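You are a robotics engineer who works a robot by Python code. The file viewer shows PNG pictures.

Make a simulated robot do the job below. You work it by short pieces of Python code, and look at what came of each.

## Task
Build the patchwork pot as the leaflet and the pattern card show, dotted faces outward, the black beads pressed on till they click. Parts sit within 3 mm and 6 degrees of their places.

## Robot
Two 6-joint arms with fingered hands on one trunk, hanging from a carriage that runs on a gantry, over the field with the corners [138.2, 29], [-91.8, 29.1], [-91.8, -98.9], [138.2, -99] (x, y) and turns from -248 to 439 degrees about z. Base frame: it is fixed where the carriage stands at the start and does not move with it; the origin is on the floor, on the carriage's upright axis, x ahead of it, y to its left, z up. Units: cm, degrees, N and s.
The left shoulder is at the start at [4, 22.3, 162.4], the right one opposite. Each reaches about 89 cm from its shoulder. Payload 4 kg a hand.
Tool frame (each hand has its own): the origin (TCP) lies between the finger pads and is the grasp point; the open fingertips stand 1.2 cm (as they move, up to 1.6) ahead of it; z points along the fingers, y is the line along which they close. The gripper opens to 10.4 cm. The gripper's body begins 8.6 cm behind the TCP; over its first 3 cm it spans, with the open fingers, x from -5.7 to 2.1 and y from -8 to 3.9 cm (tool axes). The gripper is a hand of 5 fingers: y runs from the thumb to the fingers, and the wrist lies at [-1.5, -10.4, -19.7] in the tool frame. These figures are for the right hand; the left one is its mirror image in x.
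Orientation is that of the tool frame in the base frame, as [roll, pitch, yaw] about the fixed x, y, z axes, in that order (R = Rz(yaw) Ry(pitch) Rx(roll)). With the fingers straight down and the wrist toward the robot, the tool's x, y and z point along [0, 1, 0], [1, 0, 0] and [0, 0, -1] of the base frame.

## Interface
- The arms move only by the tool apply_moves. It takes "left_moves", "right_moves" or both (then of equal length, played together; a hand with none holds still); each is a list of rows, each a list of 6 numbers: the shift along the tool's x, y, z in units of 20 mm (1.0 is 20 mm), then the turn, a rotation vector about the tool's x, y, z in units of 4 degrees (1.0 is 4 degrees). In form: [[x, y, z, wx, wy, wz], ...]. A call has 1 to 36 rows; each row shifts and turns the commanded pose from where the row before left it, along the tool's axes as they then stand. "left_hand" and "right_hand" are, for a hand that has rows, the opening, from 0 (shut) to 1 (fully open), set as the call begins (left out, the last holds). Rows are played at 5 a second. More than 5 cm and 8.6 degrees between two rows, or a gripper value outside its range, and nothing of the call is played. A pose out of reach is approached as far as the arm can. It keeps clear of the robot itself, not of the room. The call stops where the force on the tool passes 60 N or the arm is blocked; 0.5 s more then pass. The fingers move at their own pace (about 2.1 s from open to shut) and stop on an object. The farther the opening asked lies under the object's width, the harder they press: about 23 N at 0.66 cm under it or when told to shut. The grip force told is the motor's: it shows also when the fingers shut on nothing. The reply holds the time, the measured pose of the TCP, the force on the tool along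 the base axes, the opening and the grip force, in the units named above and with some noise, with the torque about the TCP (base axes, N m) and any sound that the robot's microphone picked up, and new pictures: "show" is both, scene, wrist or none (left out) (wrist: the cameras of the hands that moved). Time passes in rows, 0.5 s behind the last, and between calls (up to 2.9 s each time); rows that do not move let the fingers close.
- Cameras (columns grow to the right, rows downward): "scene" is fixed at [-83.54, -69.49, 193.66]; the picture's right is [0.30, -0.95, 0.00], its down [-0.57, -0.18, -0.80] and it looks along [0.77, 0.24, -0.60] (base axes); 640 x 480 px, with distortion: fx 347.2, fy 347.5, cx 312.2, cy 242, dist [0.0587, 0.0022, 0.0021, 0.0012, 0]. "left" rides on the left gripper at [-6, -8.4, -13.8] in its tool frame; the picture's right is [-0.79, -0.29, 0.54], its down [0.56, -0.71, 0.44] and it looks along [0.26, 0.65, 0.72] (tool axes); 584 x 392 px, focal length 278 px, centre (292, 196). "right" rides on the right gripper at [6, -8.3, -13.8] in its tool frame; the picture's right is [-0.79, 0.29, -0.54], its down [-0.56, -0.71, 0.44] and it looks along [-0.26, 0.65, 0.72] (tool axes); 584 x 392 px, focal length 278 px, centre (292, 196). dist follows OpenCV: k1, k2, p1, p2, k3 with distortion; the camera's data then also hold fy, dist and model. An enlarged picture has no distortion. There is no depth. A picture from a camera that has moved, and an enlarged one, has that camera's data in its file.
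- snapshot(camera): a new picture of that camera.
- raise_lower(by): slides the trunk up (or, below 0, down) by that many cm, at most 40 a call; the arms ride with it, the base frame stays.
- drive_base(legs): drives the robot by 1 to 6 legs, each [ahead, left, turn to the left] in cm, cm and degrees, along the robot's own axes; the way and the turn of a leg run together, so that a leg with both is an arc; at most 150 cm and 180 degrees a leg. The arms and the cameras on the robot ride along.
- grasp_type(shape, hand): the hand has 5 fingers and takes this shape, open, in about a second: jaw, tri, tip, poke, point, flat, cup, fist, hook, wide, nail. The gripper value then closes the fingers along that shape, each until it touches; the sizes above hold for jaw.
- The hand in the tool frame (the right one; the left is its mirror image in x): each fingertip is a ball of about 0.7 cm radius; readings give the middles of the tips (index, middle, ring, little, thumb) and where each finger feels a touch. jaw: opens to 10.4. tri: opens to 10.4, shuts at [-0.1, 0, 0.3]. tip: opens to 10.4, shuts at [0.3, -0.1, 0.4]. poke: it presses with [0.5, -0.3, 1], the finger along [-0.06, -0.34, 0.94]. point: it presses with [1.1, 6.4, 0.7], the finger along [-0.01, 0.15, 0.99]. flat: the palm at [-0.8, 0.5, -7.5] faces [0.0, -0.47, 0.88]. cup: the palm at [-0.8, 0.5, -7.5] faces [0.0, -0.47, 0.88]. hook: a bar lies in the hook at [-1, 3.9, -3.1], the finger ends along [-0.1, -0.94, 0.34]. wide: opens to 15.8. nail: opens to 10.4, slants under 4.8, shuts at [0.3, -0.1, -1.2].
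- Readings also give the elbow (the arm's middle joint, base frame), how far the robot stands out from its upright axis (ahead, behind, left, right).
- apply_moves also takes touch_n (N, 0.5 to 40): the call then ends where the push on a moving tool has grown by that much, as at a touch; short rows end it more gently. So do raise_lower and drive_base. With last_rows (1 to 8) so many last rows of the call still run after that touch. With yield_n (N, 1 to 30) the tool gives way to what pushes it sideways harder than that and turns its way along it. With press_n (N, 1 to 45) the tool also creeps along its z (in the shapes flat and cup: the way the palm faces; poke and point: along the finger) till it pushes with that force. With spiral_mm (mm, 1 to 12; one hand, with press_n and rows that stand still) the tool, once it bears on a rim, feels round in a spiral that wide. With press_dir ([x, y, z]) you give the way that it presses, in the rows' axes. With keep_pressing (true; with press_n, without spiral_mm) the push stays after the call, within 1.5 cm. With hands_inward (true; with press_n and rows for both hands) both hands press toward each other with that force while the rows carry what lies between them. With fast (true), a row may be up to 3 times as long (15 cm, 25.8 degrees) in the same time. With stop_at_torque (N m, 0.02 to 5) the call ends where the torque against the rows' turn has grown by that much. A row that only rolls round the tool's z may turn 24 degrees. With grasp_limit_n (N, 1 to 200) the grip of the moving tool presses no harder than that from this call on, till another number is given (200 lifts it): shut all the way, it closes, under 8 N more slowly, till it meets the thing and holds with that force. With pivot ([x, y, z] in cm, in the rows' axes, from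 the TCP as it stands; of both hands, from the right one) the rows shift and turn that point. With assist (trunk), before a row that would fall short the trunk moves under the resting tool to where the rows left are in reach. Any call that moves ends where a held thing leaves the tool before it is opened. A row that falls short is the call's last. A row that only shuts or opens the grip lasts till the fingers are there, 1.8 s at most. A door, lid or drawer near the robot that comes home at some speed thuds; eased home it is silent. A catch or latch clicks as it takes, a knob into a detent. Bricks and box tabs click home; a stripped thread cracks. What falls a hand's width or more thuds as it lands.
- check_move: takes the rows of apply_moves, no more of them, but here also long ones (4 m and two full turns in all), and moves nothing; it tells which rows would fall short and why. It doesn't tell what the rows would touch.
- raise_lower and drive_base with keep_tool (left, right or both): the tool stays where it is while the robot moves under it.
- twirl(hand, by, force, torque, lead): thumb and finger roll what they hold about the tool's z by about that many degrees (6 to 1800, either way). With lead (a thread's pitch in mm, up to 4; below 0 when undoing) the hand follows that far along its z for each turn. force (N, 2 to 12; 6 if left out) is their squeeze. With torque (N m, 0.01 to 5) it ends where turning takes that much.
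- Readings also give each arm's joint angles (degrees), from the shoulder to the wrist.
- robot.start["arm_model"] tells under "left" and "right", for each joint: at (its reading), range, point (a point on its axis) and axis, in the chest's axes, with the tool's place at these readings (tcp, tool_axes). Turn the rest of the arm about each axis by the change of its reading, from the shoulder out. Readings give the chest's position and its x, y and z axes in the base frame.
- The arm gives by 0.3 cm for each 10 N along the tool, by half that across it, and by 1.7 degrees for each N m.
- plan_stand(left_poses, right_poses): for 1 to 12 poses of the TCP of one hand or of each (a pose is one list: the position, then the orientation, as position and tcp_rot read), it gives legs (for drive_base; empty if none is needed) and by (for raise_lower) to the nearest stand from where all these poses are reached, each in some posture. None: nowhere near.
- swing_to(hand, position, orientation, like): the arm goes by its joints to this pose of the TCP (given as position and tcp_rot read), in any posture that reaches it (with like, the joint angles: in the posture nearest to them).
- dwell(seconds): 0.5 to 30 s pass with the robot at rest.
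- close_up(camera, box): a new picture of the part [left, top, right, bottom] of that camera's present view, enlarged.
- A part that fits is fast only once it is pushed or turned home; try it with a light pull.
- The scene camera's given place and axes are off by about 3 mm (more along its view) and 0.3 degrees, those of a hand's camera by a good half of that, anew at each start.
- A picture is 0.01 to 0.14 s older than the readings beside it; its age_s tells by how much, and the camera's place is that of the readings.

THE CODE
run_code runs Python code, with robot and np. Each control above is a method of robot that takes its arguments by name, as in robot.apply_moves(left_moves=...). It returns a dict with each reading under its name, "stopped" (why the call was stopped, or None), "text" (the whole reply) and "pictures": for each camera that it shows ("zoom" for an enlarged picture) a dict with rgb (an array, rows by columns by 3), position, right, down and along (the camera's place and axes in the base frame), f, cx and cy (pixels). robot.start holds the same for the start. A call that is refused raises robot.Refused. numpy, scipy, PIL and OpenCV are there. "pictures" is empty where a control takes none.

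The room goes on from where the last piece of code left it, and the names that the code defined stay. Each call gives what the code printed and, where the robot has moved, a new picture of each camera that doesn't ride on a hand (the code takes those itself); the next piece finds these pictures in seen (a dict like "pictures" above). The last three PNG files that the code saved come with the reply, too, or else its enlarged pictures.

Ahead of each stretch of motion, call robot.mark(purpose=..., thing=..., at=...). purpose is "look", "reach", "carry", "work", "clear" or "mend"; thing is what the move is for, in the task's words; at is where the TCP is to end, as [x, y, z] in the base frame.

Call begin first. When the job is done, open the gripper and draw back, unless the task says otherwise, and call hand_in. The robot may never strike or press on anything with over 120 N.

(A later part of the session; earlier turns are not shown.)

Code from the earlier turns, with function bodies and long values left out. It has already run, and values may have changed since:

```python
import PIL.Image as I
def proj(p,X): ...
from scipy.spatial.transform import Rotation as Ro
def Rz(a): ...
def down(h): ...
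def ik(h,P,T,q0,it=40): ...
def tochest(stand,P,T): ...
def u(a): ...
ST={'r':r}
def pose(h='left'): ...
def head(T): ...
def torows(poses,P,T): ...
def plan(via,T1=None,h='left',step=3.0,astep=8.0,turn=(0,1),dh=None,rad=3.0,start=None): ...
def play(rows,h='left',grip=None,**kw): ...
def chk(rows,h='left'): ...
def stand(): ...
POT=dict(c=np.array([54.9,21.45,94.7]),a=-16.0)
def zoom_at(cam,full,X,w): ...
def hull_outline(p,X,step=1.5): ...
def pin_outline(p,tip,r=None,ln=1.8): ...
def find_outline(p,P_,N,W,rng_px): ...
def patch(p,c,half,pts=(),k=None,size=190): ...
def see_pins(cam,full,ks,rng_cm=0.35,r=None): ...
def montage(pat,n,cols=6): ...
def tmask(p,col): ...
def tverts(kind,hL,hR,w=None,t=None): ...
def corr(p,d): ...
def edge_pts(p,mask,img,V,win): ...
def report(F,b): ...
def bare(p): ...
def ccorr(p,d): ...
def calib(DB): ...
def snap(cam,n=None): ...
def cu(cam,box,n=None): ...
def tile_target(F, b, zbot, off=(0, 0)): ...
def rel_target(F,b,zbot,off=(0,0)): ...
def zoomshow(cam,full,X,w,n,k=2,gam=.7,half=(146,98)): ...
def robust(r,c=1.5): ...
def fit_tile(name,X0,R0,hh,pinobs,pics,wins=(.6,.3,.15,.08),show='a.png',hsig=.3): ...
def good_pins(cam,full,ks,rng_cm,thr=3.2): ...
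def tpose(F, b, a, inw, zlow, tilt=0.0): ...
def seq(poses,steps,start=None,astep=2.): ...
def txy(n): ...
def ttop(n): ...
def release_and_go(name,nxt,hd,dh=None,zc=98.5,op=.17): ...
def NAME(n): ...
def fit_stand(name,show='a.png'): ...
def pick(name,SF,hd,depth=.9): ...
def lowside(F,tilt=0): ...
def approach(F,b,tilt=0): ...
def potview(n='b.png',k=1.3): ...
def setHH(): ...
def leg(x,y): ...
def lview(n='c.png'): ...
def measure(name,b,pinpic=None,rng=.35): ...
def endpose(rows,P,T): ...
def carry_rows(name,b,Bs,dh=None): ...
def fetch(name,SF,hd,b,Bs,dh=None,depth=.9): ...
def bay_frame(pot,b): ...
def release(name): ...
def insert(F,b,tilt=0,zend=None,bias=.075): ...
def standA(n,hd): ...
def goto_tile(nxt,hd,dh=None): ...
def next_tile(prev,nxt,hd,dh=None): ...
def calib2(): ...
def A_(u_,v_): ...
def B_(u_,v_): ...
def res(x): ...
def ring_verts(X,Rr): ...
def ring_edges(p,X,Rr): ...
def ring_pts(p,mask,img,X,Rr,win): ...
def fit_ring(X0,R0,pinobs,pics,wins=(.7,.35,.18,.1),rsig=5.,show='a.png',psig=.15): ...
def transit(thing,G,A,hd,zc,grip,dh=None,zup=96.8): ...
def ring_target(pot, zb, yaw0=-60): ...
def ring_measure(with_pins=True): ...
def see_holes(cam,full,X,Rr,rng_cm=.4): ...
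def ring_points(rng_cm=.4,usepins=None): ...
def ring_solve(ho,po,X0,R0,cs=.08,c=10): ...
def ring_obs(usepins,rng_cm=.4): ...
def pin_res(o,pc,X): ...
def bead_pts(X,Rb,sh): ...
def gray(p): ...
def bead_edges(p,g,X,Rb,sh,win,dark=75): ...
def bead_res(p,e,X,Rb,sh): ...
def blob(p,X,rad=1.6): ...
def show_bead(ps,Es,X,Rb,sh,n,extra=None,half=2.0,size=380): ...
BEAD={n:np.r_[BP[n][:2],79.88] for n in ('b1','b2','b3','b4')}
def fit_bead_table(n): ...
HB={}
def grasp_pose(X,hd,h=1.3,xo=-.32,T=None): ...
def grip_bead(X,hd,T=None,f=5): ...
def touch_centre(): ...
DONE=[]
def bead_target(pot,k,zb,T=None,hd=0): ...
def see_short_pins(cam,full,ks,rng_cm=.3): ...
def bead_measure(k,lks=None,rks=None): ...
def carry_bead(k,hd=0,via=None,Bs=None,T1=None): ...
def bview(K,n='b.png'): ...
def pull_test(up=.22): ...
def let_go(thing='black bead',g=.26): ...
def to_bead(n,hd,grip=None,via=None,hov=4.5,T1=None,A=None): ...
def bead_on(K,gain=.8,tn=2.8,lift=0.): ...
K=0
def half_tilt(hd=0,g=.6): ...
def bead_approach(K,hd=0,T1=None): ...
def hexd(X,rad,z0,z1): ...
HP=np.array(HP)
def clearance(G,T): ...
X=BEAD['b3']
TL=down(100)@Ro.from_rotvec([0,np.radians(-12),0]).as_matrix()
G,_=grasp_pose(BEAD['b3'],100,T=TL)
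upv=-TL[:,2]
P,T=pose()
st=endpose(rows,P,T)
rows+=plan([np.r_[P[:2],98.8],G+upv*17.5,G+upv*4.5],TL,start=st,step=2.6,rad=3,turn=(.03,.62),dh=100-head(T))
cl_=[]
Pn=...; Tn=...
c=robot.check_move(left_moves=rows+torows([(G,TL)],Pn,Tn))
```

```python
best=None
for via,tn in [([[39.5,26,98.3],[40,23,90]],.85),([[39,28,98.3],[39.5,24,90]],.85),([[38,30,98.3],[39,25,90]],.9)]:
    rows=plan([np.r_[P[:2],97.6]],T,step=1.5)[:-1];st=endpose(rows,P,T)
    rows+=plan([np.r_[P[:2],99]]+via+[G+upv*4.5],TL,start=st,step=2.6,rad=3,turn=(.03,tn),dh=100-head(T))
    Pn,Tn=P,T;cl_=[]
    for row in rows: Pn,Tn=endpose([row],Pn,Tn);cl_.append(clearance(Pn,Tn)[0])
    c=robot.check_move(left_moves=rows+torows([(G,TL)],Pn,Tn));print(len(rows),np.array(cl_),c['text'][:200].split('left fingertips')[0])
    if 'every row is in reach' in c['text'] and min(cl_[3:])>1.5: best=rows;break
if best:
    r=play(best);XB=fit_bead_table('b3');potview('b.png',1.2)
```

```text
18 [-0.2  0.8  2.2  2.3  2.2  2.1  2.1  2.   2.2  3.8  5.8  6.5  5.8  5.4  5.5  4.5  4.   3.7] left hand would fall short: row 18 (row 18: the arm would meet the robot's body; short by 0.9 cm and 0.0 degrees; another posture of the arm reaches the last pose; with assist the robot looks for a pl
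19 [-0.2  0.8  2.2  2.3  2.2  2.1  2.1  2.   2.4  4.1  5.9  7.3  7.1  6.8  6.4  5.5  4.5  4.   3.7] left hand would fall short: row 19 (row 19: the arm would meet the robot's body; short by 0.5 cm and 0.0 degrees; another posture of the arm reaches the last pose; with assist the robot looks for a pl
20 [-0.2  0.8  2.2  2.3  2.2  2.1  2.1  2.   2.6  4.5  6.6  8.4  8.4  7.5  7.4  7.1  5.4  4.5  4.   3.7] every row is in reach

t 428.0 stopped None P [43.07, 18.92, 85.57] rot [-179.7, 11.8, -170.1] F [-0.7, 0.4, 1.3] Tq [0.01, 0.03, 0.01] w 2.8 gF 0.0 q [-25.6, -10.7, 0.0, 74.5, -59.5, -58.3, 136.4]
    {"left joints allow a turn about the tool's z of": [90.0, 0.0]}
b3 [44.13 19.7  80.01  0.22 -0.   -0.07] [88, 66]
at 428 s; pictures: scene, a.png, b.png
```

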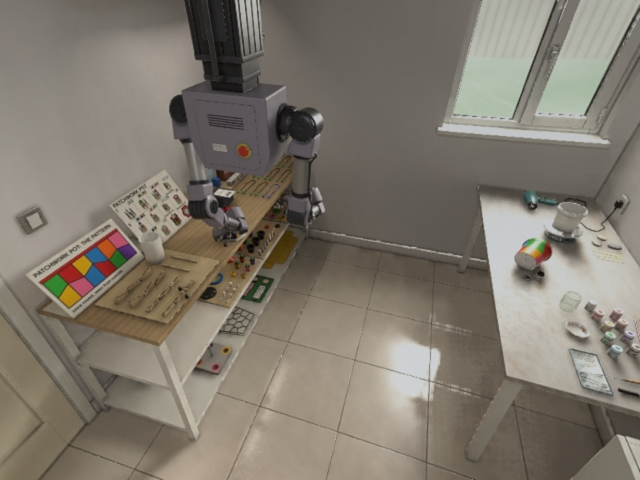

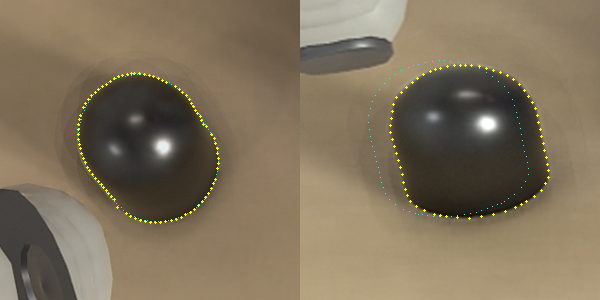

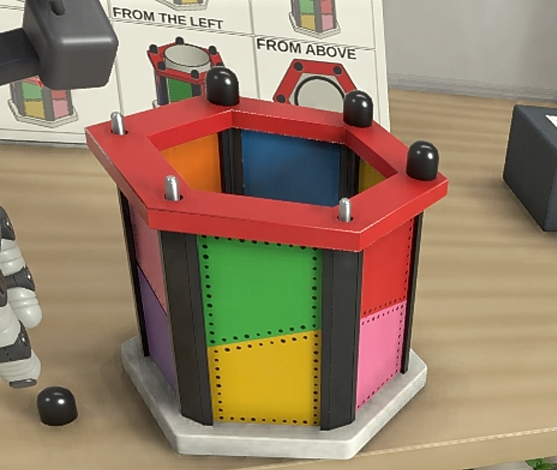

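```python
import inspect
print(pose(), XB, TL)
```

```text
(array([43.07, 18.92, 85.57]), array([[-0.96, -0.17,  0.2 ],
       [-0.17,  0.99,  0.03],
       [-0.2 , -0.01, -0.98]])) [44.13 19.7  80.01] [[-0.96 -0.17  0.2 ]
 [-0.17  0.98  0.04]
 [-0.21  0.   -0.98]]
at 428 s; pictures: none, as the robot has not moved
```

```python
XB[2]=80.02
G,T=grasp_pose(XB,100,T=TL)
print(G,clearance(G,T))
P,T0=pose()
rows=plan([G],T,step=1.)
chk(rows)
print(ST['r']['text'])
```

```text
[43.74 19.73 81.25] (np.float64(2.3), 0, np.float64(1.8))
check: every row is in reach
left fingertips at the last pose, as now bent (base frame): [[44.2, 21.9, 81.0], [41.9, 19.0, 85.6], [40.3, 18.4, 86.1], [38.6, 17.8, 86.4], [44.2, 17.7, 80.9]]
time_s: 428.0
left_position: [43.07, 18.92, 85.57]
left_tcp_rot: [-179.7, 11.8, -170.1]
left_force: [-0.7, 0.4, 1.3]
left_wrist_torque: [0.01, 0.03, 0.01]
left_grip_width: 2.8
left_gripper_force: 0.0
left_shape: tip
left_fingertips: [[-0.69, 2.04, 0.46], [1.03, -0.46, -4.75], [2.59, -0.64, -5.62], [4.23, -1.01, -6.19], [-0.08, -2.03, 0.31]]
left_joint angles: [-25.6, -10.7, 0.0, 74.5, -59.5, -58.3, 136.4]
left_elbow: [14.94, 5.93, 123.76]
right_position: [57.55, -8.81, 98.01]
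right_tcp_rot: [164.6, -23.3, 145.3]
right_force: [0.9, 0.5, -0.2]
right_wrist_torque: [-0.02, 0.03, 0.0]
right_grip_width: 10.37
right_gripper_force: 0.1
right_shape: jaw
right_fingertips: [[1.11, 5.79, 0.32], [-0.99, 5.87, 0.42], [-3.1, 5.84, 0.06], [-5.54, 5.53, -1.79], [0.07, -5.89, 0.2]]
right_joint angles: [-6.8, -4.6, 0.0, 76.0, -123.7, 63.4, 110.7]
right_elbow: [25.55, -29.76, 121.07]
left joints allow a turn about the tool's z of: [90.0, 0.0]
trunk travel left (down, up): [-72.7, 7.3]
robot x, y, heading: [22.58, -9.58, -0.2]
stands out: [43.8, 15.0, 33.7, 28.3]
chest position: [22.66, -10.06, 155.4]
chest axes: [[1.0, -0.0021, 0.0001], [0.0021, 1.0, -0.0001], [-0.0001, 0.0001, 1.0]]
at 428 s; pictures: scene
```

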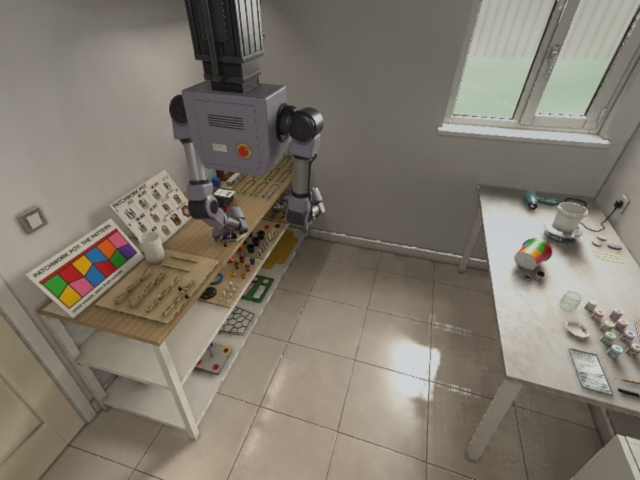

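```python
XB=XB+np.array([.05,0,0]);XB[2]=80.02
print(grip_bead(XB,100,T=TL))
print(ST['r']['left_touch'],ST['r']['left_grip_width'])
full=snap('left');P,T=pose();z=zoom_at('left',full,P+T@HB['X']+[0,0,.9],96)
I.fromarray(z['rgb']).save('a.png')
```

```text
t 430.7 stopped None P [43.76, 19.84, 81.4] rot [-179.7, 11.9, -169.7] F [0.1, -0.3, 0.7] Tq [-0.03, 0.0, -0.04] w 2.8 gF 0.0 q [-19.4, -8.1, 0.0, 60.5, -61.1, -54.5, 144.9]
    {"left joints allow a turn about the tool's z of": [80.0, -60.0]}
t 432.4 stopped None P [43.74, 19.84, 81.4] rot [-179.7, 11.9, -169.7] F [-0.1, 0.7, -0.4] Tq [0.0, 0.01, -0.01] w 1.26 gF 5.1 q [-19.5, -8.1, 0.0, 60.5, -61.0, -54.5, 144.9]
    {'left_mean force': [-0.08, -0.1, -0.07], 'left_touch': [[-0.5, 0.8, 0.31], None, None, None, [-0.16, -0.7, 0.39]], 'right_mean force': [0.18, 0.06, -0.01], "left joints allow a turn about the tool's z of": [80.0, -60.0]}
[[-0.67, 1.22, 0.43], [1.0, -0.34, -5.39], [2.49, -0.75, -6.04], [4.23, -0.94, -6.71], [0.01, -1.35, 0.42]]
bead in tool [-0.12 -0.21  1.44]
True
[[-0.5, 0.8, 0.31], None, None, None, [-0.16, -0.7, 0.39]] 1.26
at 432 s; pictures: scene, a.png
```

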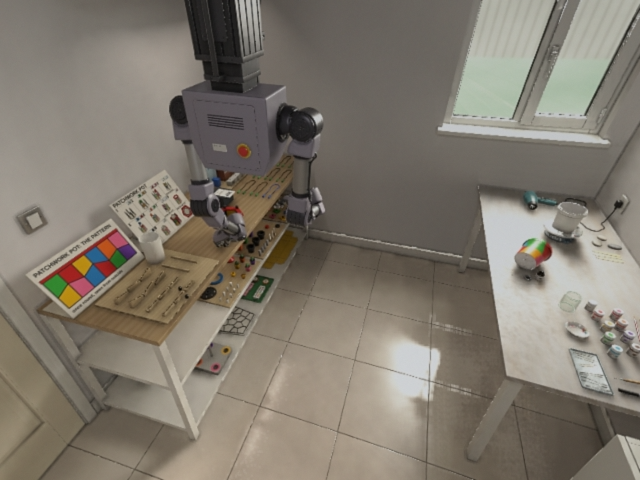

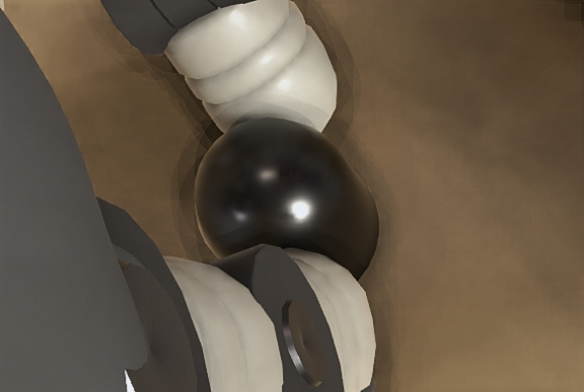

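```python
t=ST['r']['left_touch'];tc=(np.array(t[0])+np.array(t[4]))/2
HB['X']=tc-HB['R'][:,2]*.88;print(HB['X'])
P,T=pose();upv=-T[:,2]
P1,T1=bead_target(POT,3,2.4,hd=0);print(P1,T1)
def path_ok(rows):
    c=robot.check_move(left_moves=rows[:36])['text'].split('left fingertips')[0]
    cl=min(clearance(*endpose(rows[:i],P,T))[0] for i in range(1,len(rows)+1))
    return len(rows),cl,c[:160].replace('\n',' ')
CAND={}
for nm,via,turn in (('a',[[41,20.5,92],[41.5,22,98.8]],(.1,.95)),('b',[[40,23,91],[40.5,25,98.8]],(.1,.95)),('c',[[39,25,90],[39,28,98.6]],(.1,.95)),('d',[[40,23,91],[40.5,25,98.8]],(0.0,.7)),('e',[[41,20.5,92],[41.5,22,98.8]],(0,.7))):
    rows=plan([P+upv*3.5],T,step=1.3)[:-1];st=endpose(rows,P,T)
    rows+=plan([np.array(v,float) for v in via]+[P1],T1,start=st,step=2.6,rad=3.5,turn=turn)
    CAND[nm]=rows;print(nm,path_ok(rows))
```

```text
[-0.15  0.05  1.21]
[48.35 23.73 98.15] [[-0.    1.   -0.01]
 [ 0.98 -0.   -0.21]
 [-0.21 -0.01 -0.98]]
a (20, np.float64(1.6), 'every row is in reach ')
b (20, np.float64(1.6), 'every row is in reach ')
c (20, np.float64(1.6), 'every row is in reach ')
d (23, np.float64(1.6), 'every row is in reach ')
e (23, np.float64(1.3), 'every row is in reach ')
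at 432 s; pictures: scene
```

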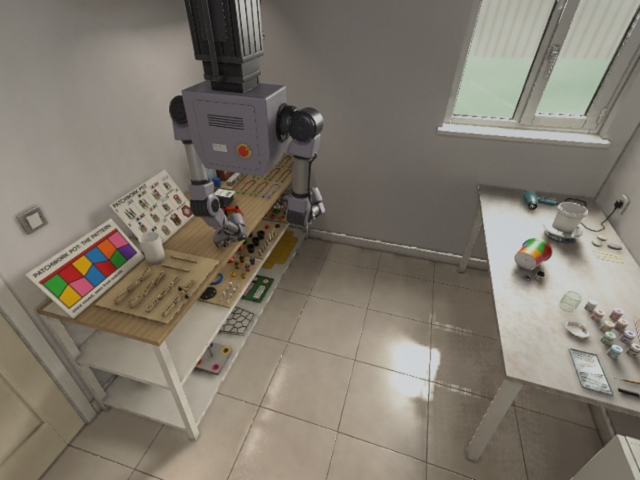

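```python
rows=CAND['a']
cls=[clearance(*endpose(rows[:i],P,T))[:2] for i in range(1,len(rows)+1)];print([(float(a),b) for a,b in cls])
if min(a for a,b in cls[:-4])>=2.0:
    robot.mark(purpose='carry',thing='black bead',at=[float(P1[0]),float(P1[1]),95.0])
    r=play(rows+[[0]*6])
    if not r['stopped']: bead_measure(3)
```

```text
[(2.4, 0), (2.8, 0), (3.5, 2), (3.6, 2), (3.9, 2), (3.6, 2), (3.0, 2), (2.8, 2), (2.6, 2), (2.6, 2), (2.6, 2), (2.7, 1), (3.0, 1), (3.2, 0), (2.8, 0), (2.2, 0), (1.9, 0), (1.8, 0), (1.7, 0), (1.6, 0)]
t 436.9 stopped None P [48.52, 23.67, 98.11] rot [-180.0, 11.5, 90.0] F [0.4, 0.0, 0.2] Tq [0.01, -0.02, 0.01] w 1.29 gF 4.6 q [-40.5, 25.7, 0.0, 114.2, 24.9, -33.4, 11.7]
    {'left_touch': [[-0.42, 0.64, 0.28], None, None, None, [-0.2, -0.69, 0.31]], "left joints allow a turn about the tool's z of": [140.0, -130.0]}
bead bottom - pin tip [0.09 0.04 2.32] axis [ 1.6 -0.9] in tool [-0.05  0.    1.24] pot {'c': array([55.02, 21.65, 94.58]), 'a': np.float64(-14.378301127550035)} [62, 70]
pin res [('l3', [-0.2, -29.9]), ('l4', [0.2, -5.8]), ('l5', [0.2, -0.1]), ('r3', [-0.2, 0.2]), ('r4', [0.3, 0.6]), ('r5', [-0.4, 1.3])] {'left': [-0.03, 0.02, 0.1, -0.03, -0.07, -0.0], 'right': [0.01, -0.05, 0.05, 0.07, 0.07, -0.02]}
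at 437 s; pictures: scene, a.png
```

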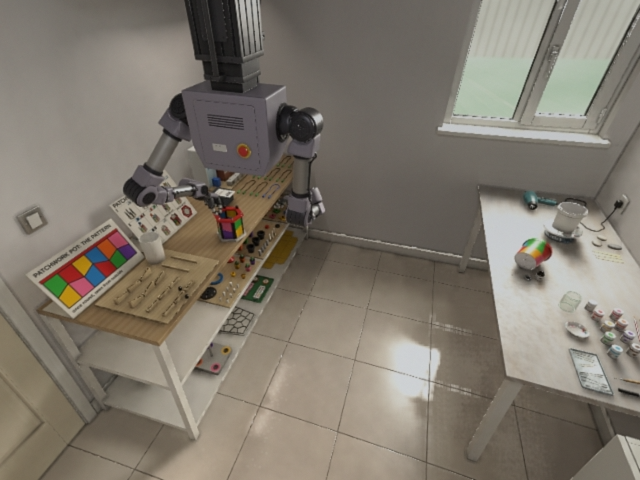

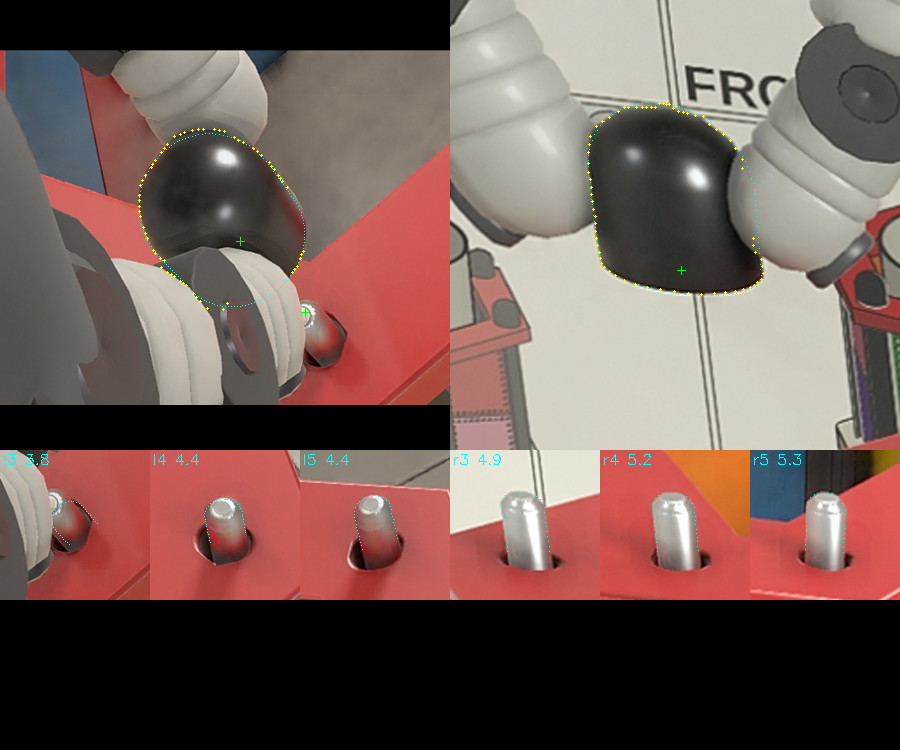

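```python
P,T=pose()
ax=T@HB['R'][:,2];w=np.cross(ax,[0,0,1]);T1=Ro.from_rotvec(w*.6).as_matrix()@T
r=bead_approach(3,T1=T1)
bead_measure(3,lks=[4,5],rks=[3,4,5])
```

```text
t 438.9 stopped None P [48.24, 23.61, 96.01] rot [179.2, 12.3, 89.8] F [0.3, -0.3, 0.0] Tq [0.02, 0.0, 0.01] w 1.29 gF 5.2 q [-39.1, 24.1, 0.0, 110.1, 28.4, -30.7, 6.8]
    {'left_mean force': [0.3, -0.55, 0.36], 'left_touch': [[-0.53, 0.62, 0.36], None, None, None, [-0.19, -0.82, 0.24]], 'right_mean force': [-0.4, 0.09, -0.58], "left joints allow a turn about the tool's z of": [140.0, -140.0]}
bead bottom - pin tip [ 0.03 -0.04  0.31] axis [ 0.6 -1. ] in tool [-0.09  0.17  1.14] pot {'c': array([54.99, 21.63, 94.6 ]), 'a': np.float64(-14.385050691040759)} [59, 65]
pin res [('l4', [-0.2, -0.7]), ('l5', [0.1, 0.4]), ('r3', [-0.1, -0.2]), ('r4', [0.0, 0.5]), ('r5', [-0.2, 1.2])] {'left': [0.02, 0.06, -0.06, 0.0, 0.02, 0.05], 'right': [-0.02, -0.05, 0.04, 0.07, 0.05, -0.01]}
at 439 s; pictures: scene, a.png
```

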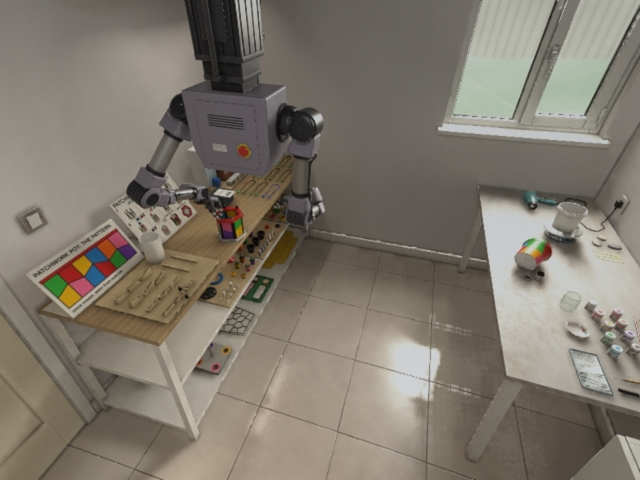

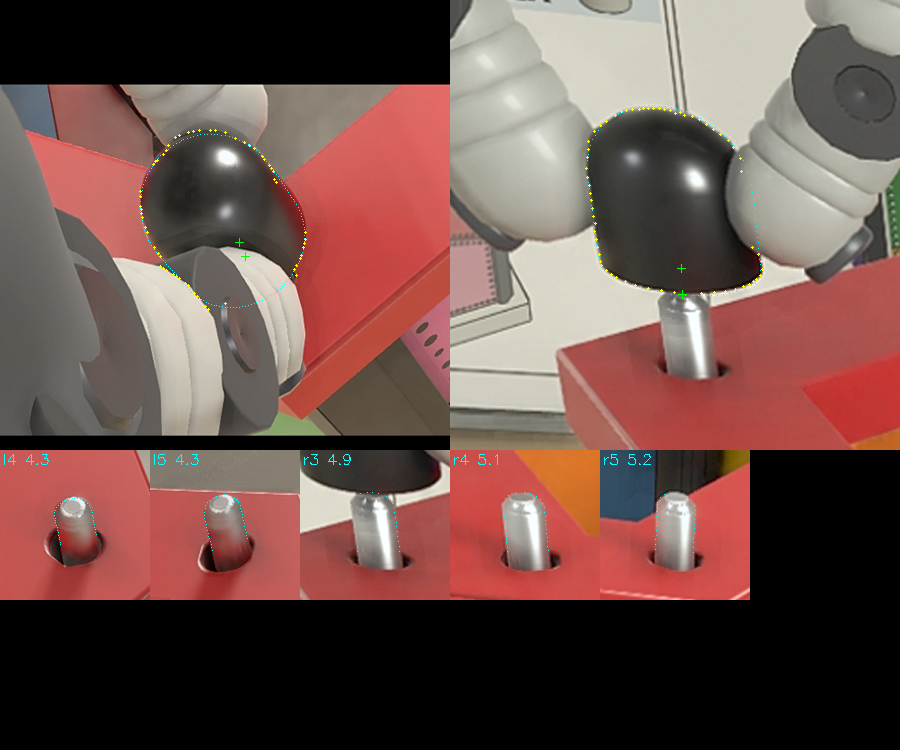

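```python
robot.mark(purpose='work',thing='black bead',at=[48.25,23.6,94.8])
r=bead_on(3,gain=.4)
bview(3)
```

```text
t 441.5 stopped None P [48.43, 23.73, 94.94] rot [179.2, 12.3, 89.8] F [0.6, 0.6, 1.1] Tq [-0.02, 0.0, 0.0] w 1.3 gF 4.9 q [-38.0, 23.1, 0.0, 107.8, 29.8, -29.9, 4.3]
    {'left_touch': [[-0.48, 0.72, 0.32], None, None, None, [-0.22, -0.81, 0.22]], "left joints allow a turn about the tool's z of": [150.0, -150.0]}
heard None bead bottom rel. tip approx [ 0.22  0.08 -0.76]
at 442 s; pictures: scene, b.png
```

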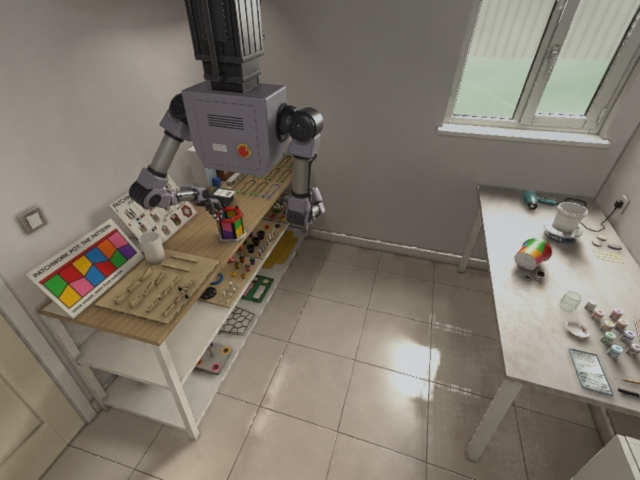

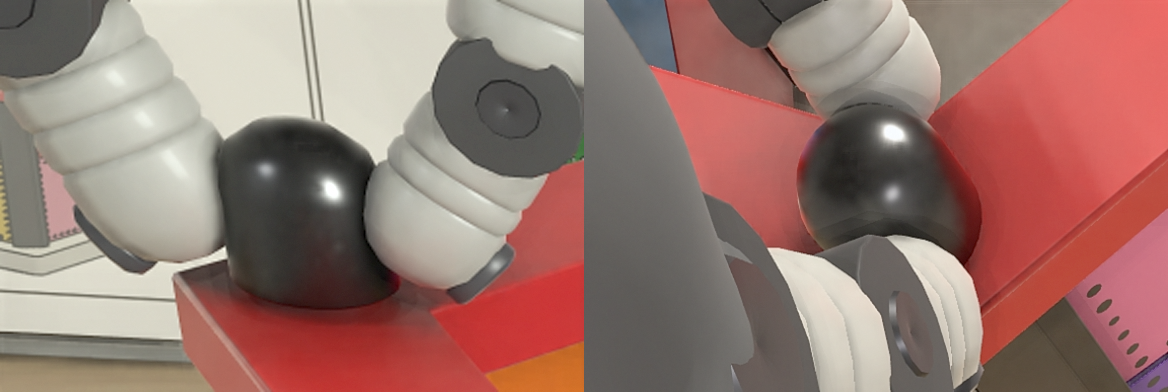

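```python
P,T=pose()
r=play(seq([(P+[-.03,0,-.33],T)],[.08]),touch_n=3.0);print(r.get('heard'))
bview(3)
```

```text
t 443.3 stopped stopped in row 5 (left hand): the force on the tool changed by as much as was asked; the commanded pose now lies on the row's line, as far along as the tool got P [48.25, 23.77, 94.63] rot [179.2, 12.3, 89.8] F [0.3, -0.3, 1.8] Tq [0.01, -0.01, 0.01] w 1.31 gF 4.6 q [-37.8, 23.0, 0.0, 107.4, 30.0, -29.8, 3.9]
    {'left_touch': [[-0.46, 0.76, 0.26], None, None, None, [-0.2, -0.81, 0.2]], "left joints allow a turn about the tool's z of": [150.0, -150.0], 'heard': 'snap', 'stopped in row 5 (left hand)': "the force on the tool changed by as much as was asked; the commanded pose now lies on the row's line, as far along as the tool got"}
snap
at 443 s; pictures: scene, b.png
```

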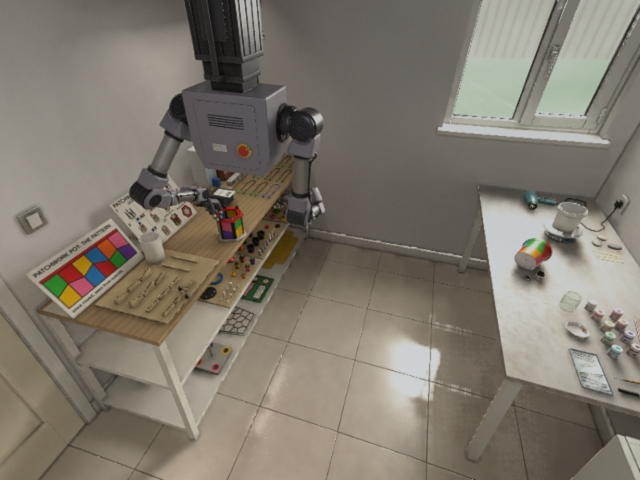

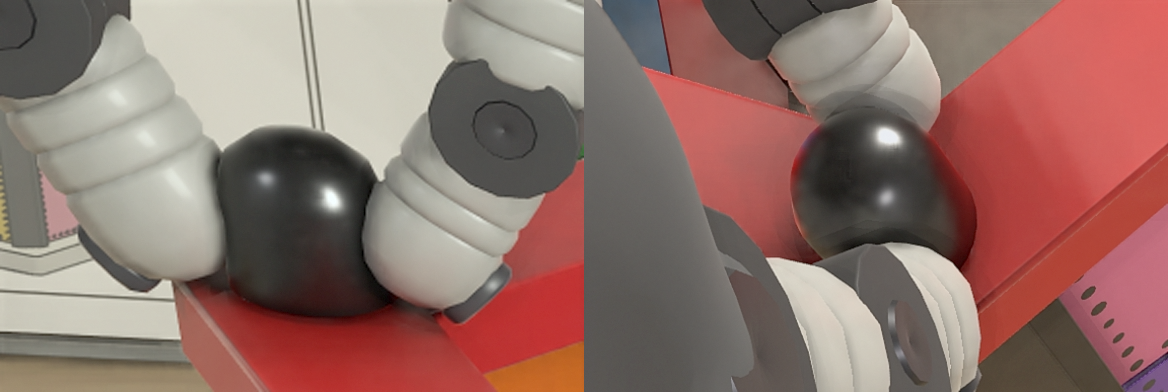

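```python
r=pull_test(.3)
bview(3)
print(BEAD)
```

```text
t 445.3 stopped None P [48.16, 23.66, 94.76] rot [179.2, 12.3, 89.8] F [0.7, 0.4, -2.8] Tq [-0.01, 0.03, 0.0] w 1.32 gF 5.2 q [-37.9, 23.0, 0.0, 107.7, 29.8, -29.8, 4.1]
    {'left_mean force': [0.48, 0.51, -2.78], 'left_touch': [[-0.47, 0.83, 0.33], None, None, None, [-0.19, -0.7, 0.18]], 'right_mean force': [0.26, -0.24, 0.24], "left joints allow a turn about the tool's z of": [150.0, -150.0]}
mean force [0.48, 0.51, -2.78] heard None rise [-0.09 -0.11  0.13]
{'b1': array([49.92, 43.15, 80.  ]), 'b2': array([38.09, 44.63, 80.  ]), 'b3': array([44.39, 19.36, 80.  ]), 'b4': array([34.72, 16.5 , 80.  ]), 'b5': array([ 4.63, 16.57, 80.91]), 'b6': array([ 8.3 , 22.9 , 80.88])}
at 445 s; pictures: scene, b.png
```

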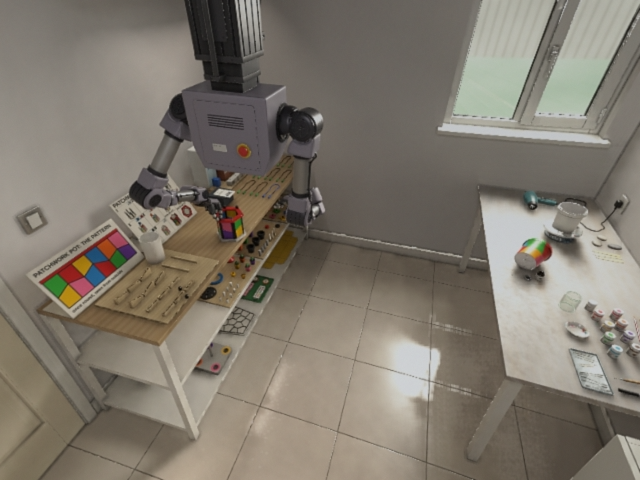

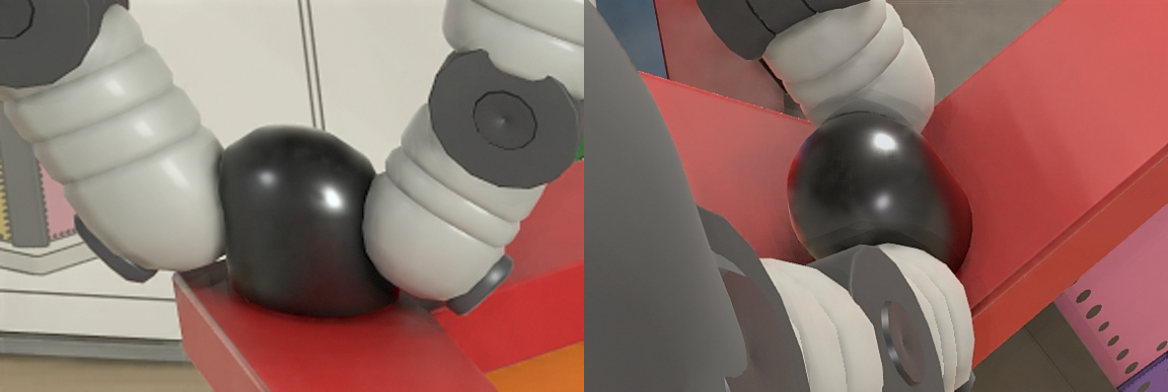

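```python
DONE.append(3)
let_go()
XB=to_bead('b6',0,A=np.array([-16.5,-10.]))
```

```text
t 446.9 stopped None P [48.33, 23.59, 94.92] rot [179.2, 12.3, 89.8] F [0.3, -0.4, -0.6] Tq [0.05, -0.02, 0.0] w 2.68 gF 0.0 q [-38.0, 23.1, 0.0, 107.9, 29.7, -29.9, 4.4]
    {'left_mean force': [-0.03, 0.29, -0.71], 'right_mean force': [0.15, -0.08, 0.21], "left joints allow a turn about the tool's z of": [150.0, -150.0]}
None None
3 every row is in reach

t 448.0 stopped None P [47.41, 23.16, 98.53] rot [180.0, 0.1, 89.8] F [-0.3, 0.7, 0.5] Tq [0.01, -0.01, -0.01] w 2.68 gF 0.1 q [-41.2, 15.4, 0.0, 116.6, 4.9, -38.0, 11.1]
    {"left joints allow a turn about the tool's z of": [130.0, -140.0]}
t 450.6 stopped None P [8.43, 23.25, 98.54] rot [180.0, 0.1, 89.8] F [0.1, -1.3, 0.4] Tq [0.05, 0.0, 0.03] w 2.68 gF 0.1 q [-41.2, 15.6, 0.0, 116.6, 5.1, -38.0, 11.2]
stand [-16.59 -10.01  -0.12 155.44]
t 453.1 stopped None P [8.38, 23.37, 86.43] rot [180.0, 0.1, 89.8] F [0.3, -0.3, 0.7] Tq [-0.03, 0.02, 0.0] w 2.68 gF 0.1 q [-30.6, 9.5, 0.0, 89.7, 9.6, -22.0, -0.2]
    {"left joints allow a turn about the tool's z of": [170.0, 0.0]}
b6 [ 8.18 22.38 80.94 -0.02  0.03  0.03] [85, 53]
at 453 s; pictures: scene, a.png
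```

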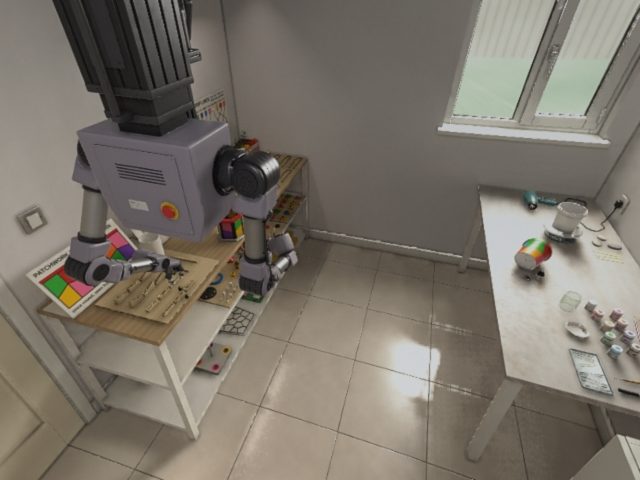

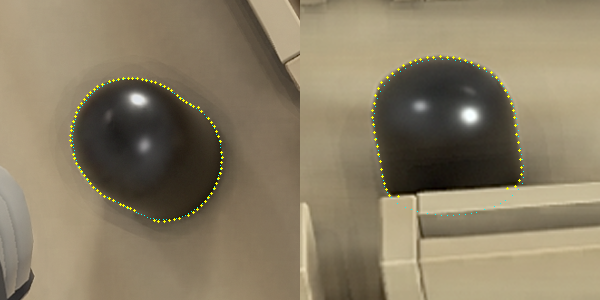

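```python
XB6=XB.copy()
full=snap('left');I.fromarray(full['rgb']).save('c.png')
print(proj(full,BEAD['b5']))
XB5=fit_bead_table('b5')
fr=snap('right');z=zoom_at('right',fr,np.array([6.5,19.5,81.5]),170);I.fromarray(z['rgb']).save('b.png')
print(ST['r']['left_joint angles'])
G,T=grasp_pose(XB6,0);chk(plan([G],T,step=1))
```

```text
[455.14 280.69]
b5 [ 4.74 16.51 80.94  0.03  0.08  0.04] [61, 64]
[-30.6, 9.5, 0.0, 89.7, 9.6, -22.0, -0.2]
check: every row is in reach
left fingertips at the last pose, as now bent (base frame): [[10.3, 21.9, 82.0], [7.9, 23.6, 87.2], [7.6, 25.2, 87.9], [7.3, 26.8, 88.6], [6.2, 22.6, 82.1]]
at 453 s; pictures: scene, c.png, a.png, b.png
```

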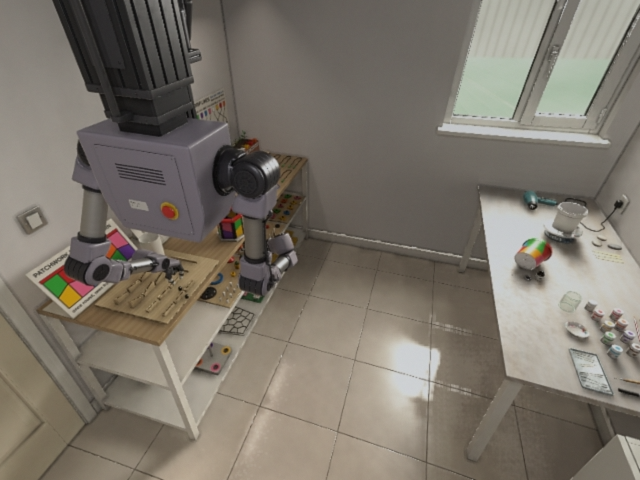

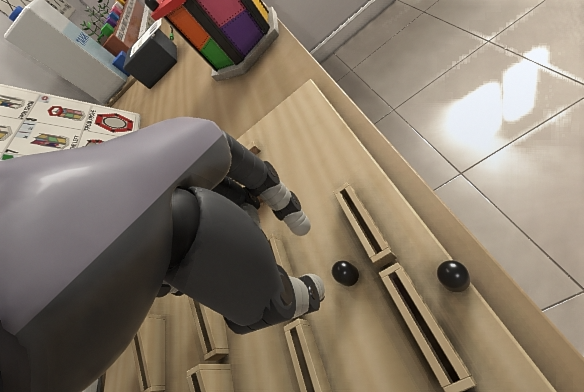

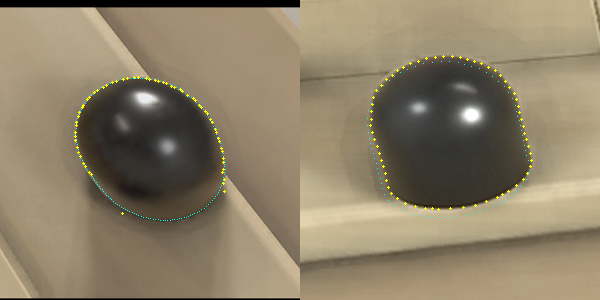

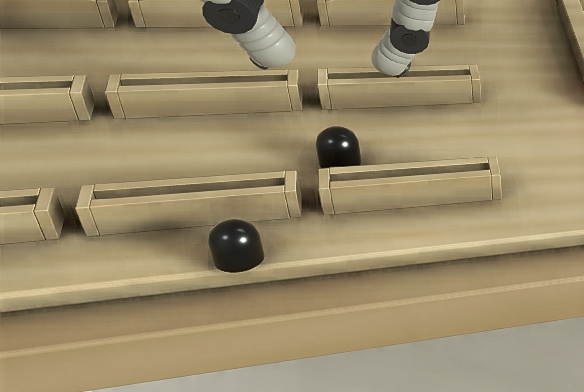

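```python
XB=XB6.copy();XB[2]=80.92
ok=grip_bead(XB,0);print(ok)
full=snap('left');P,T=pose();z=zoom_at('left',full,P+T@HB['X']+[0,0,.9],96)
fr=snap('right');z2=zoom_at('right',fr,P+T@HB['X']+[0,0,.9],96)
I.fromarray(np.hstack([z['rgb'],z2['rgb']])).save('a.png')
```

```text
t 455.9 stopped None P [8.32, 22.75, 82.33] rot [179.9, -0.1, 90.3] F [-0.3, -0.1, 0.7] Tq [0.03, 0.03, -0.01] w 2.68 gF 0.0 q [-25.8, 7.2, 0.0, 78.6, 11.1, -15.8, -3.9]
    {"left joints allow a turn about the tool's z of": [0.0, 0.0]}
t 457.2 stopped None P [8.3, 22.75, 82.33] rot [179.9, 0.0, 90.3] F [0.3, 0.6, 0.2] Tq [-0.02, 0.02, -0.01] w 1.12 gF 5.1 q [-25.8, 7.2, 0.0, 78.6, 11.0, -15.8, -3.9]
    {'left_mean force': [0.05, 0.03, 0.09], 'left_touch': [[-0.42, 0.62, 0.37], None, None, None, [0.11, -0.79, 0.31]], 'right_mean force': [0.17, -0.01, 0.0], "left joints allow a turn about the tool's z of": [0.0, 0.0]}
[[-0.7, 1.09, 0.32], [0.97, -0.4, -5.09], [2.73, -0.78, -5.88], [4.19, -1.02, -6.46], [0.1, -1.47, 0.19]]
bead in tool [-0.37 -0.13  1.41]
True
at 457 s; pictures: scene, a.png
```

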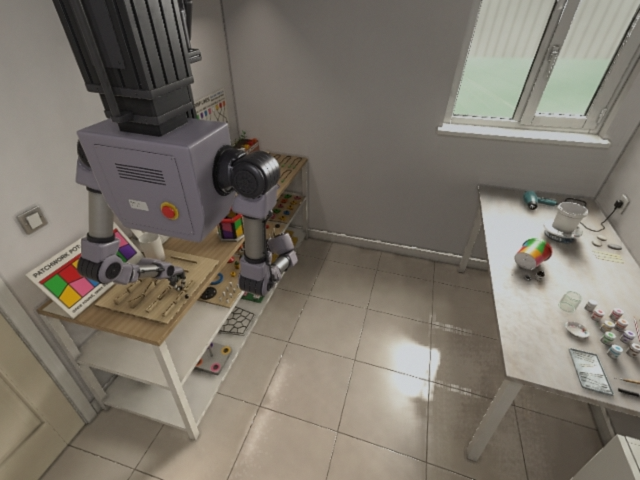

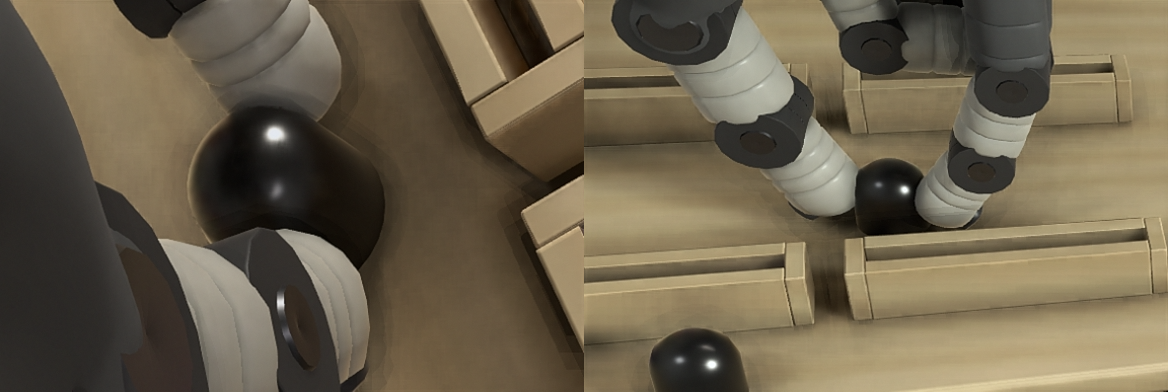

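```python
touch_centre();HB['X'][2]=1.18
B7=np.array([27.,-14.])
ok=carry_bead(5,Bs=B7);print(ok)
if ok: bead_measure(5)
```

```text
12 every row is in reach

t 460.1 stopped None P [13.21, 18.97, 98.02] rot [180.0, -0.1, 89.8] F [-0.3, -0.2, 0.5] Tq [0.02, 0.0, -0.01] w 0.86 gF 2.8 q [-31.3, 4.1, 0.0, 114.0, 2.0, -45.6, 2.3]
    {'left_touch': [[-0.38, 0.68, 0.42], None, None, None, [-0.14, -0.78, 0.34]], "left joints allow a turn about the tool's z of": [130.0, -40.0]}
t 463.0 stopped None P [57.15, 15.06, 98.08] rot [180.0, 0.0, 89.9] F [-0.4, 0.3, 0.3] Tq [-0.01, -0.04, 0.03] w 1.02 gF 2.3 q [-31.2, 4.1, 0.0, 114.0, 2.0, -45.6, 2.3]
    {'left_touch': [[-0.38, 0.68, 0.37], None, None, None, [0.0, -0.8, 0.27]]}
stand [ 27.48 -13.77  -0.03 155.46]
True
bead bottom - pin tip [ 0.36 -0.19  2.17] axis [ 2.9 -0.7] in tool [-0.18 -0.    1.3 ] pot {'c': array([54.95, 21.61, 94.6 ]), 'a': np.float64(-14.310038025540482)} [71, 62]
pin res [('l5', [0.1, -0.5]), ('r4', [0.3, 1.3]), ('r5', [-0.7, 1.8])] {'left': [0.06, 0.05, -0.12, 0.0, -0.07, -0.0], 'right': [-0.05, -0.03, 0.1, 0.08, 0.05, 0.04]}
at 463 s; pictures: scene, a.png
```

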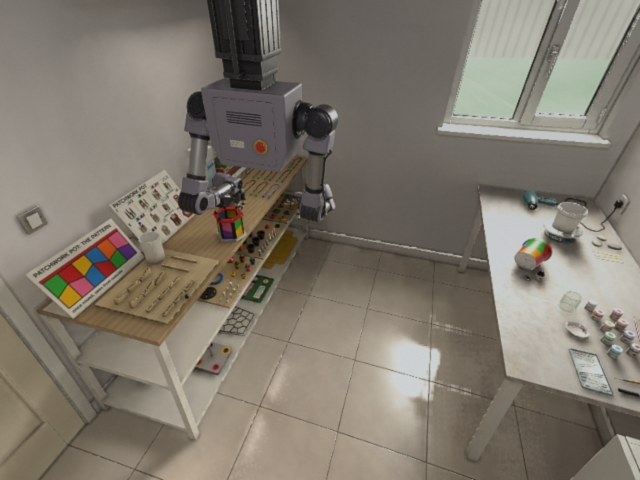

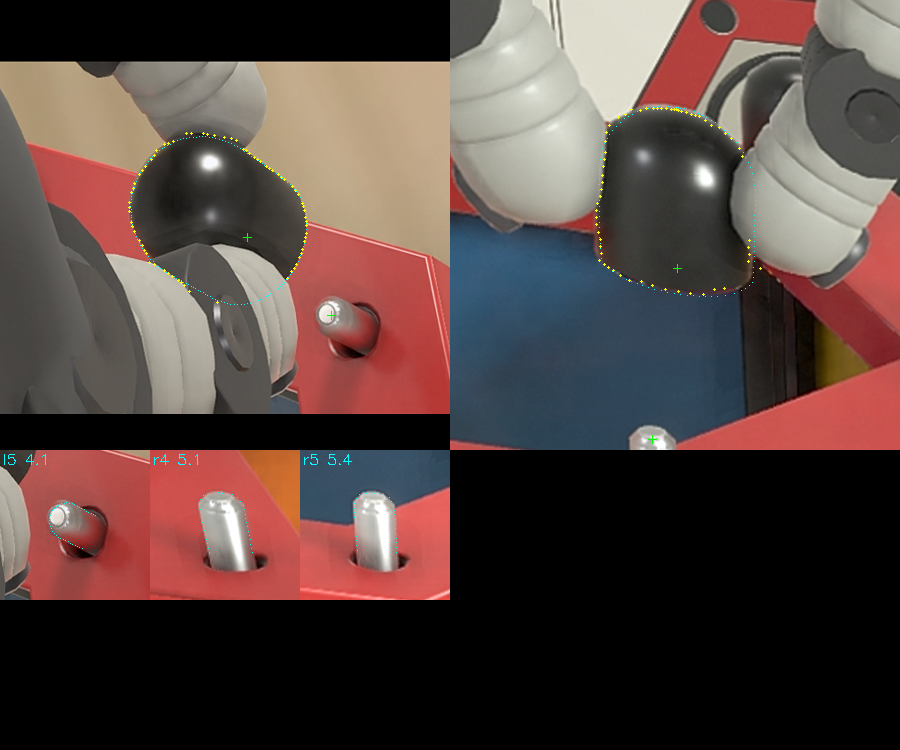

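```python
r=bead_approach(5,T1=half_tilt(0,.9))
bead_measure(5,lks=[4],rks=[4,5])
```

```text
t 465.4 stopped None P [56.72, 15.09, 96.11] rot [177.3, 0.4, 89.9] F [-0.3, -0.6, 0.2] Tq [0.0, 0.01, 0.0] w 1.01 gF 3.1 q [-32.4, 4.5, 0.0, 110.0, 3.0, -37.9, 2.3]
    {'left_mean force': [0.03, -0.14, 0.03], 'left_touch': [[-0.42, 0.72, 0.39], None, None, None, [-0.01, -0.81, 0.28]], 'right_mean force': [-0.09, 0.2, 0.15], "left joints allow a turn about the tool's z of": [140.0, -50.0]}
bead bottom - pin tip [-0.07  0.09  0.26] axis [ 0.2 -2.4] in tool [-0.   -0.07  1.26] pot {'c': array([54.96, 21.54, 94.59]), 'a': np.float64(-14.520614820396194)} [70, 62]
pin res [('r4', [-0.1, 2.6]), ('r5', [0.0, -0.9])] {'left': [0.06, 0.09, -0.05, 0.03, -0.01, 0.01], 'right': [-0.05, -0.07, 0.13, 0.1, -0.01, 0.06]}
at 465 s; pictures: scene, a.png
```

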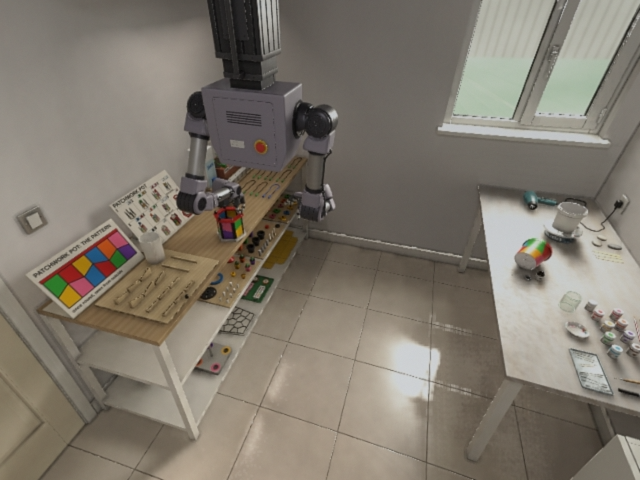

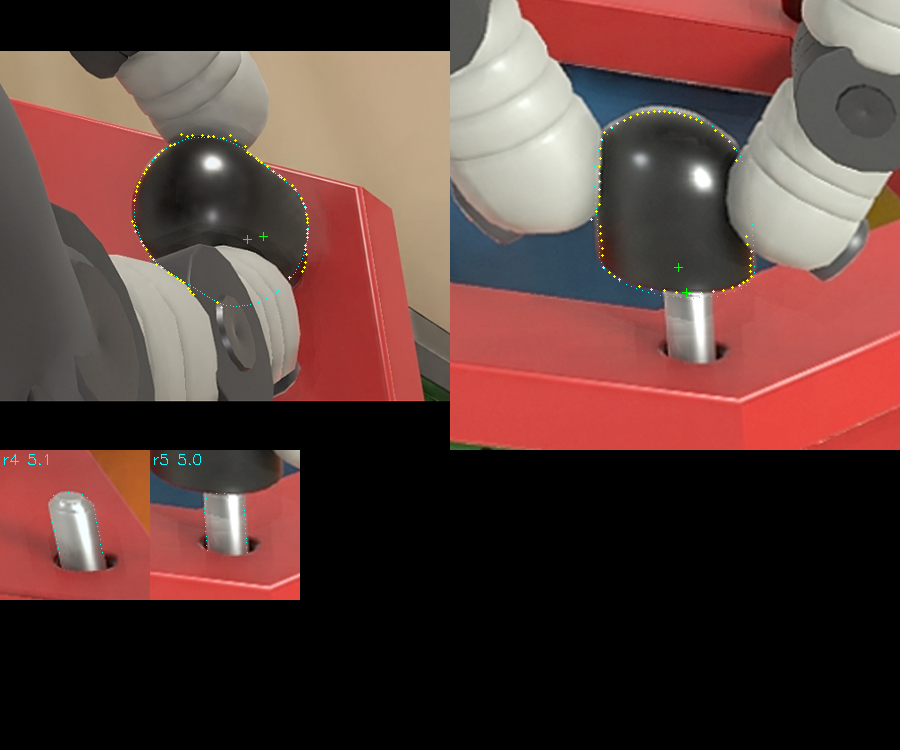

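```python
POT['c'][1]=21.60;POT['a']=-14.35
robot.mark(purpose='work',thing='black bead',at=[56.8,15.05,94.8])
r=bead_on(5,gain=.9)
bview(5)
```

```text
t 467.9 stopped None P [56.96, 15.2, 94.93] rot [177.5, 0.5, 90.0] F [-1.9, -0.1, 2.6] Tq [0.06, -0.02, -0.03] w 1.06 gF 3.0 q [-31.5, 4.4, 0.0, 107.4, 3.2, -36.2, 1.9]
    {'left_touch': [[-0.3, 0.64, 0.3], None, None, None, [0.12, -0.93, 0.25]], "left joints allow a turn about the tool's z of": [140.0, -60.0]}
heard None bead bottom rel. tip approx [ 0.15  0.13 -0.92]
at 468 s; pictures: scene, b.png
```

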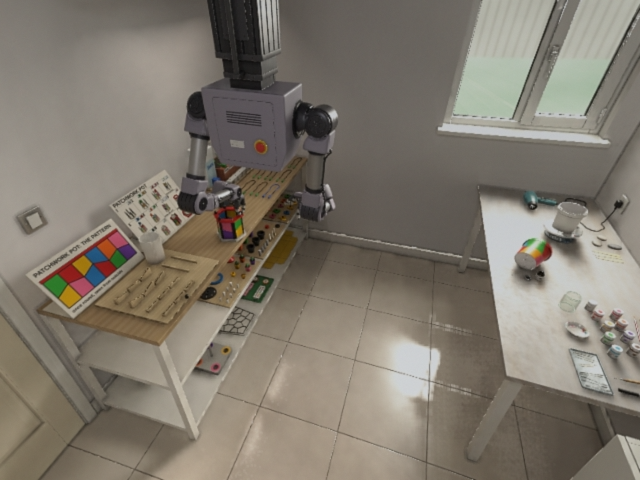

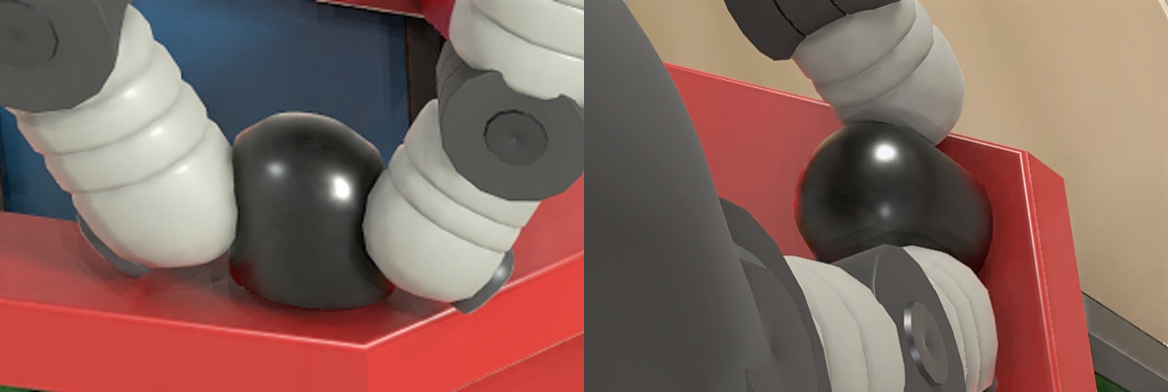

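```python
P,T=pose()
r=play(seq([(P+[-.06,-.02,-.28],T)],[.07]),touch_n=3.0);print(r.get('heard'))
bview(5)
```

```text
t 469.4 stopped stopped in row 5 (left hand): the force on the tool changed by as much as was asked; the commanded pose now lies on the row's line, as far along as the tool got P [56.8, 15.04, 94.93] rot [177.3, 0.5, 90.0] F [-0.9, -1.5, 0.2] Tq [-0.01, 0.01, 0.0] w 1.06 gF 4.8 q [-31.5, 4.3, 0.0, 107.3, 3.1, -36.1, 1.9]
    {'left_touch': [[-0.27, 0.59, 0.34], None, None, None, [0.12, -0.84, 0.24]], "left joints allow a turn about the tool's z of": [140.0, -50.0], 'stopped in row 5 (left hand)': "the force on the tool changed by as much as was asked; the commanded pose now lies on the row's line, as far along as the tool got"}
None
at 469 s; pictures: scene, b.png
```

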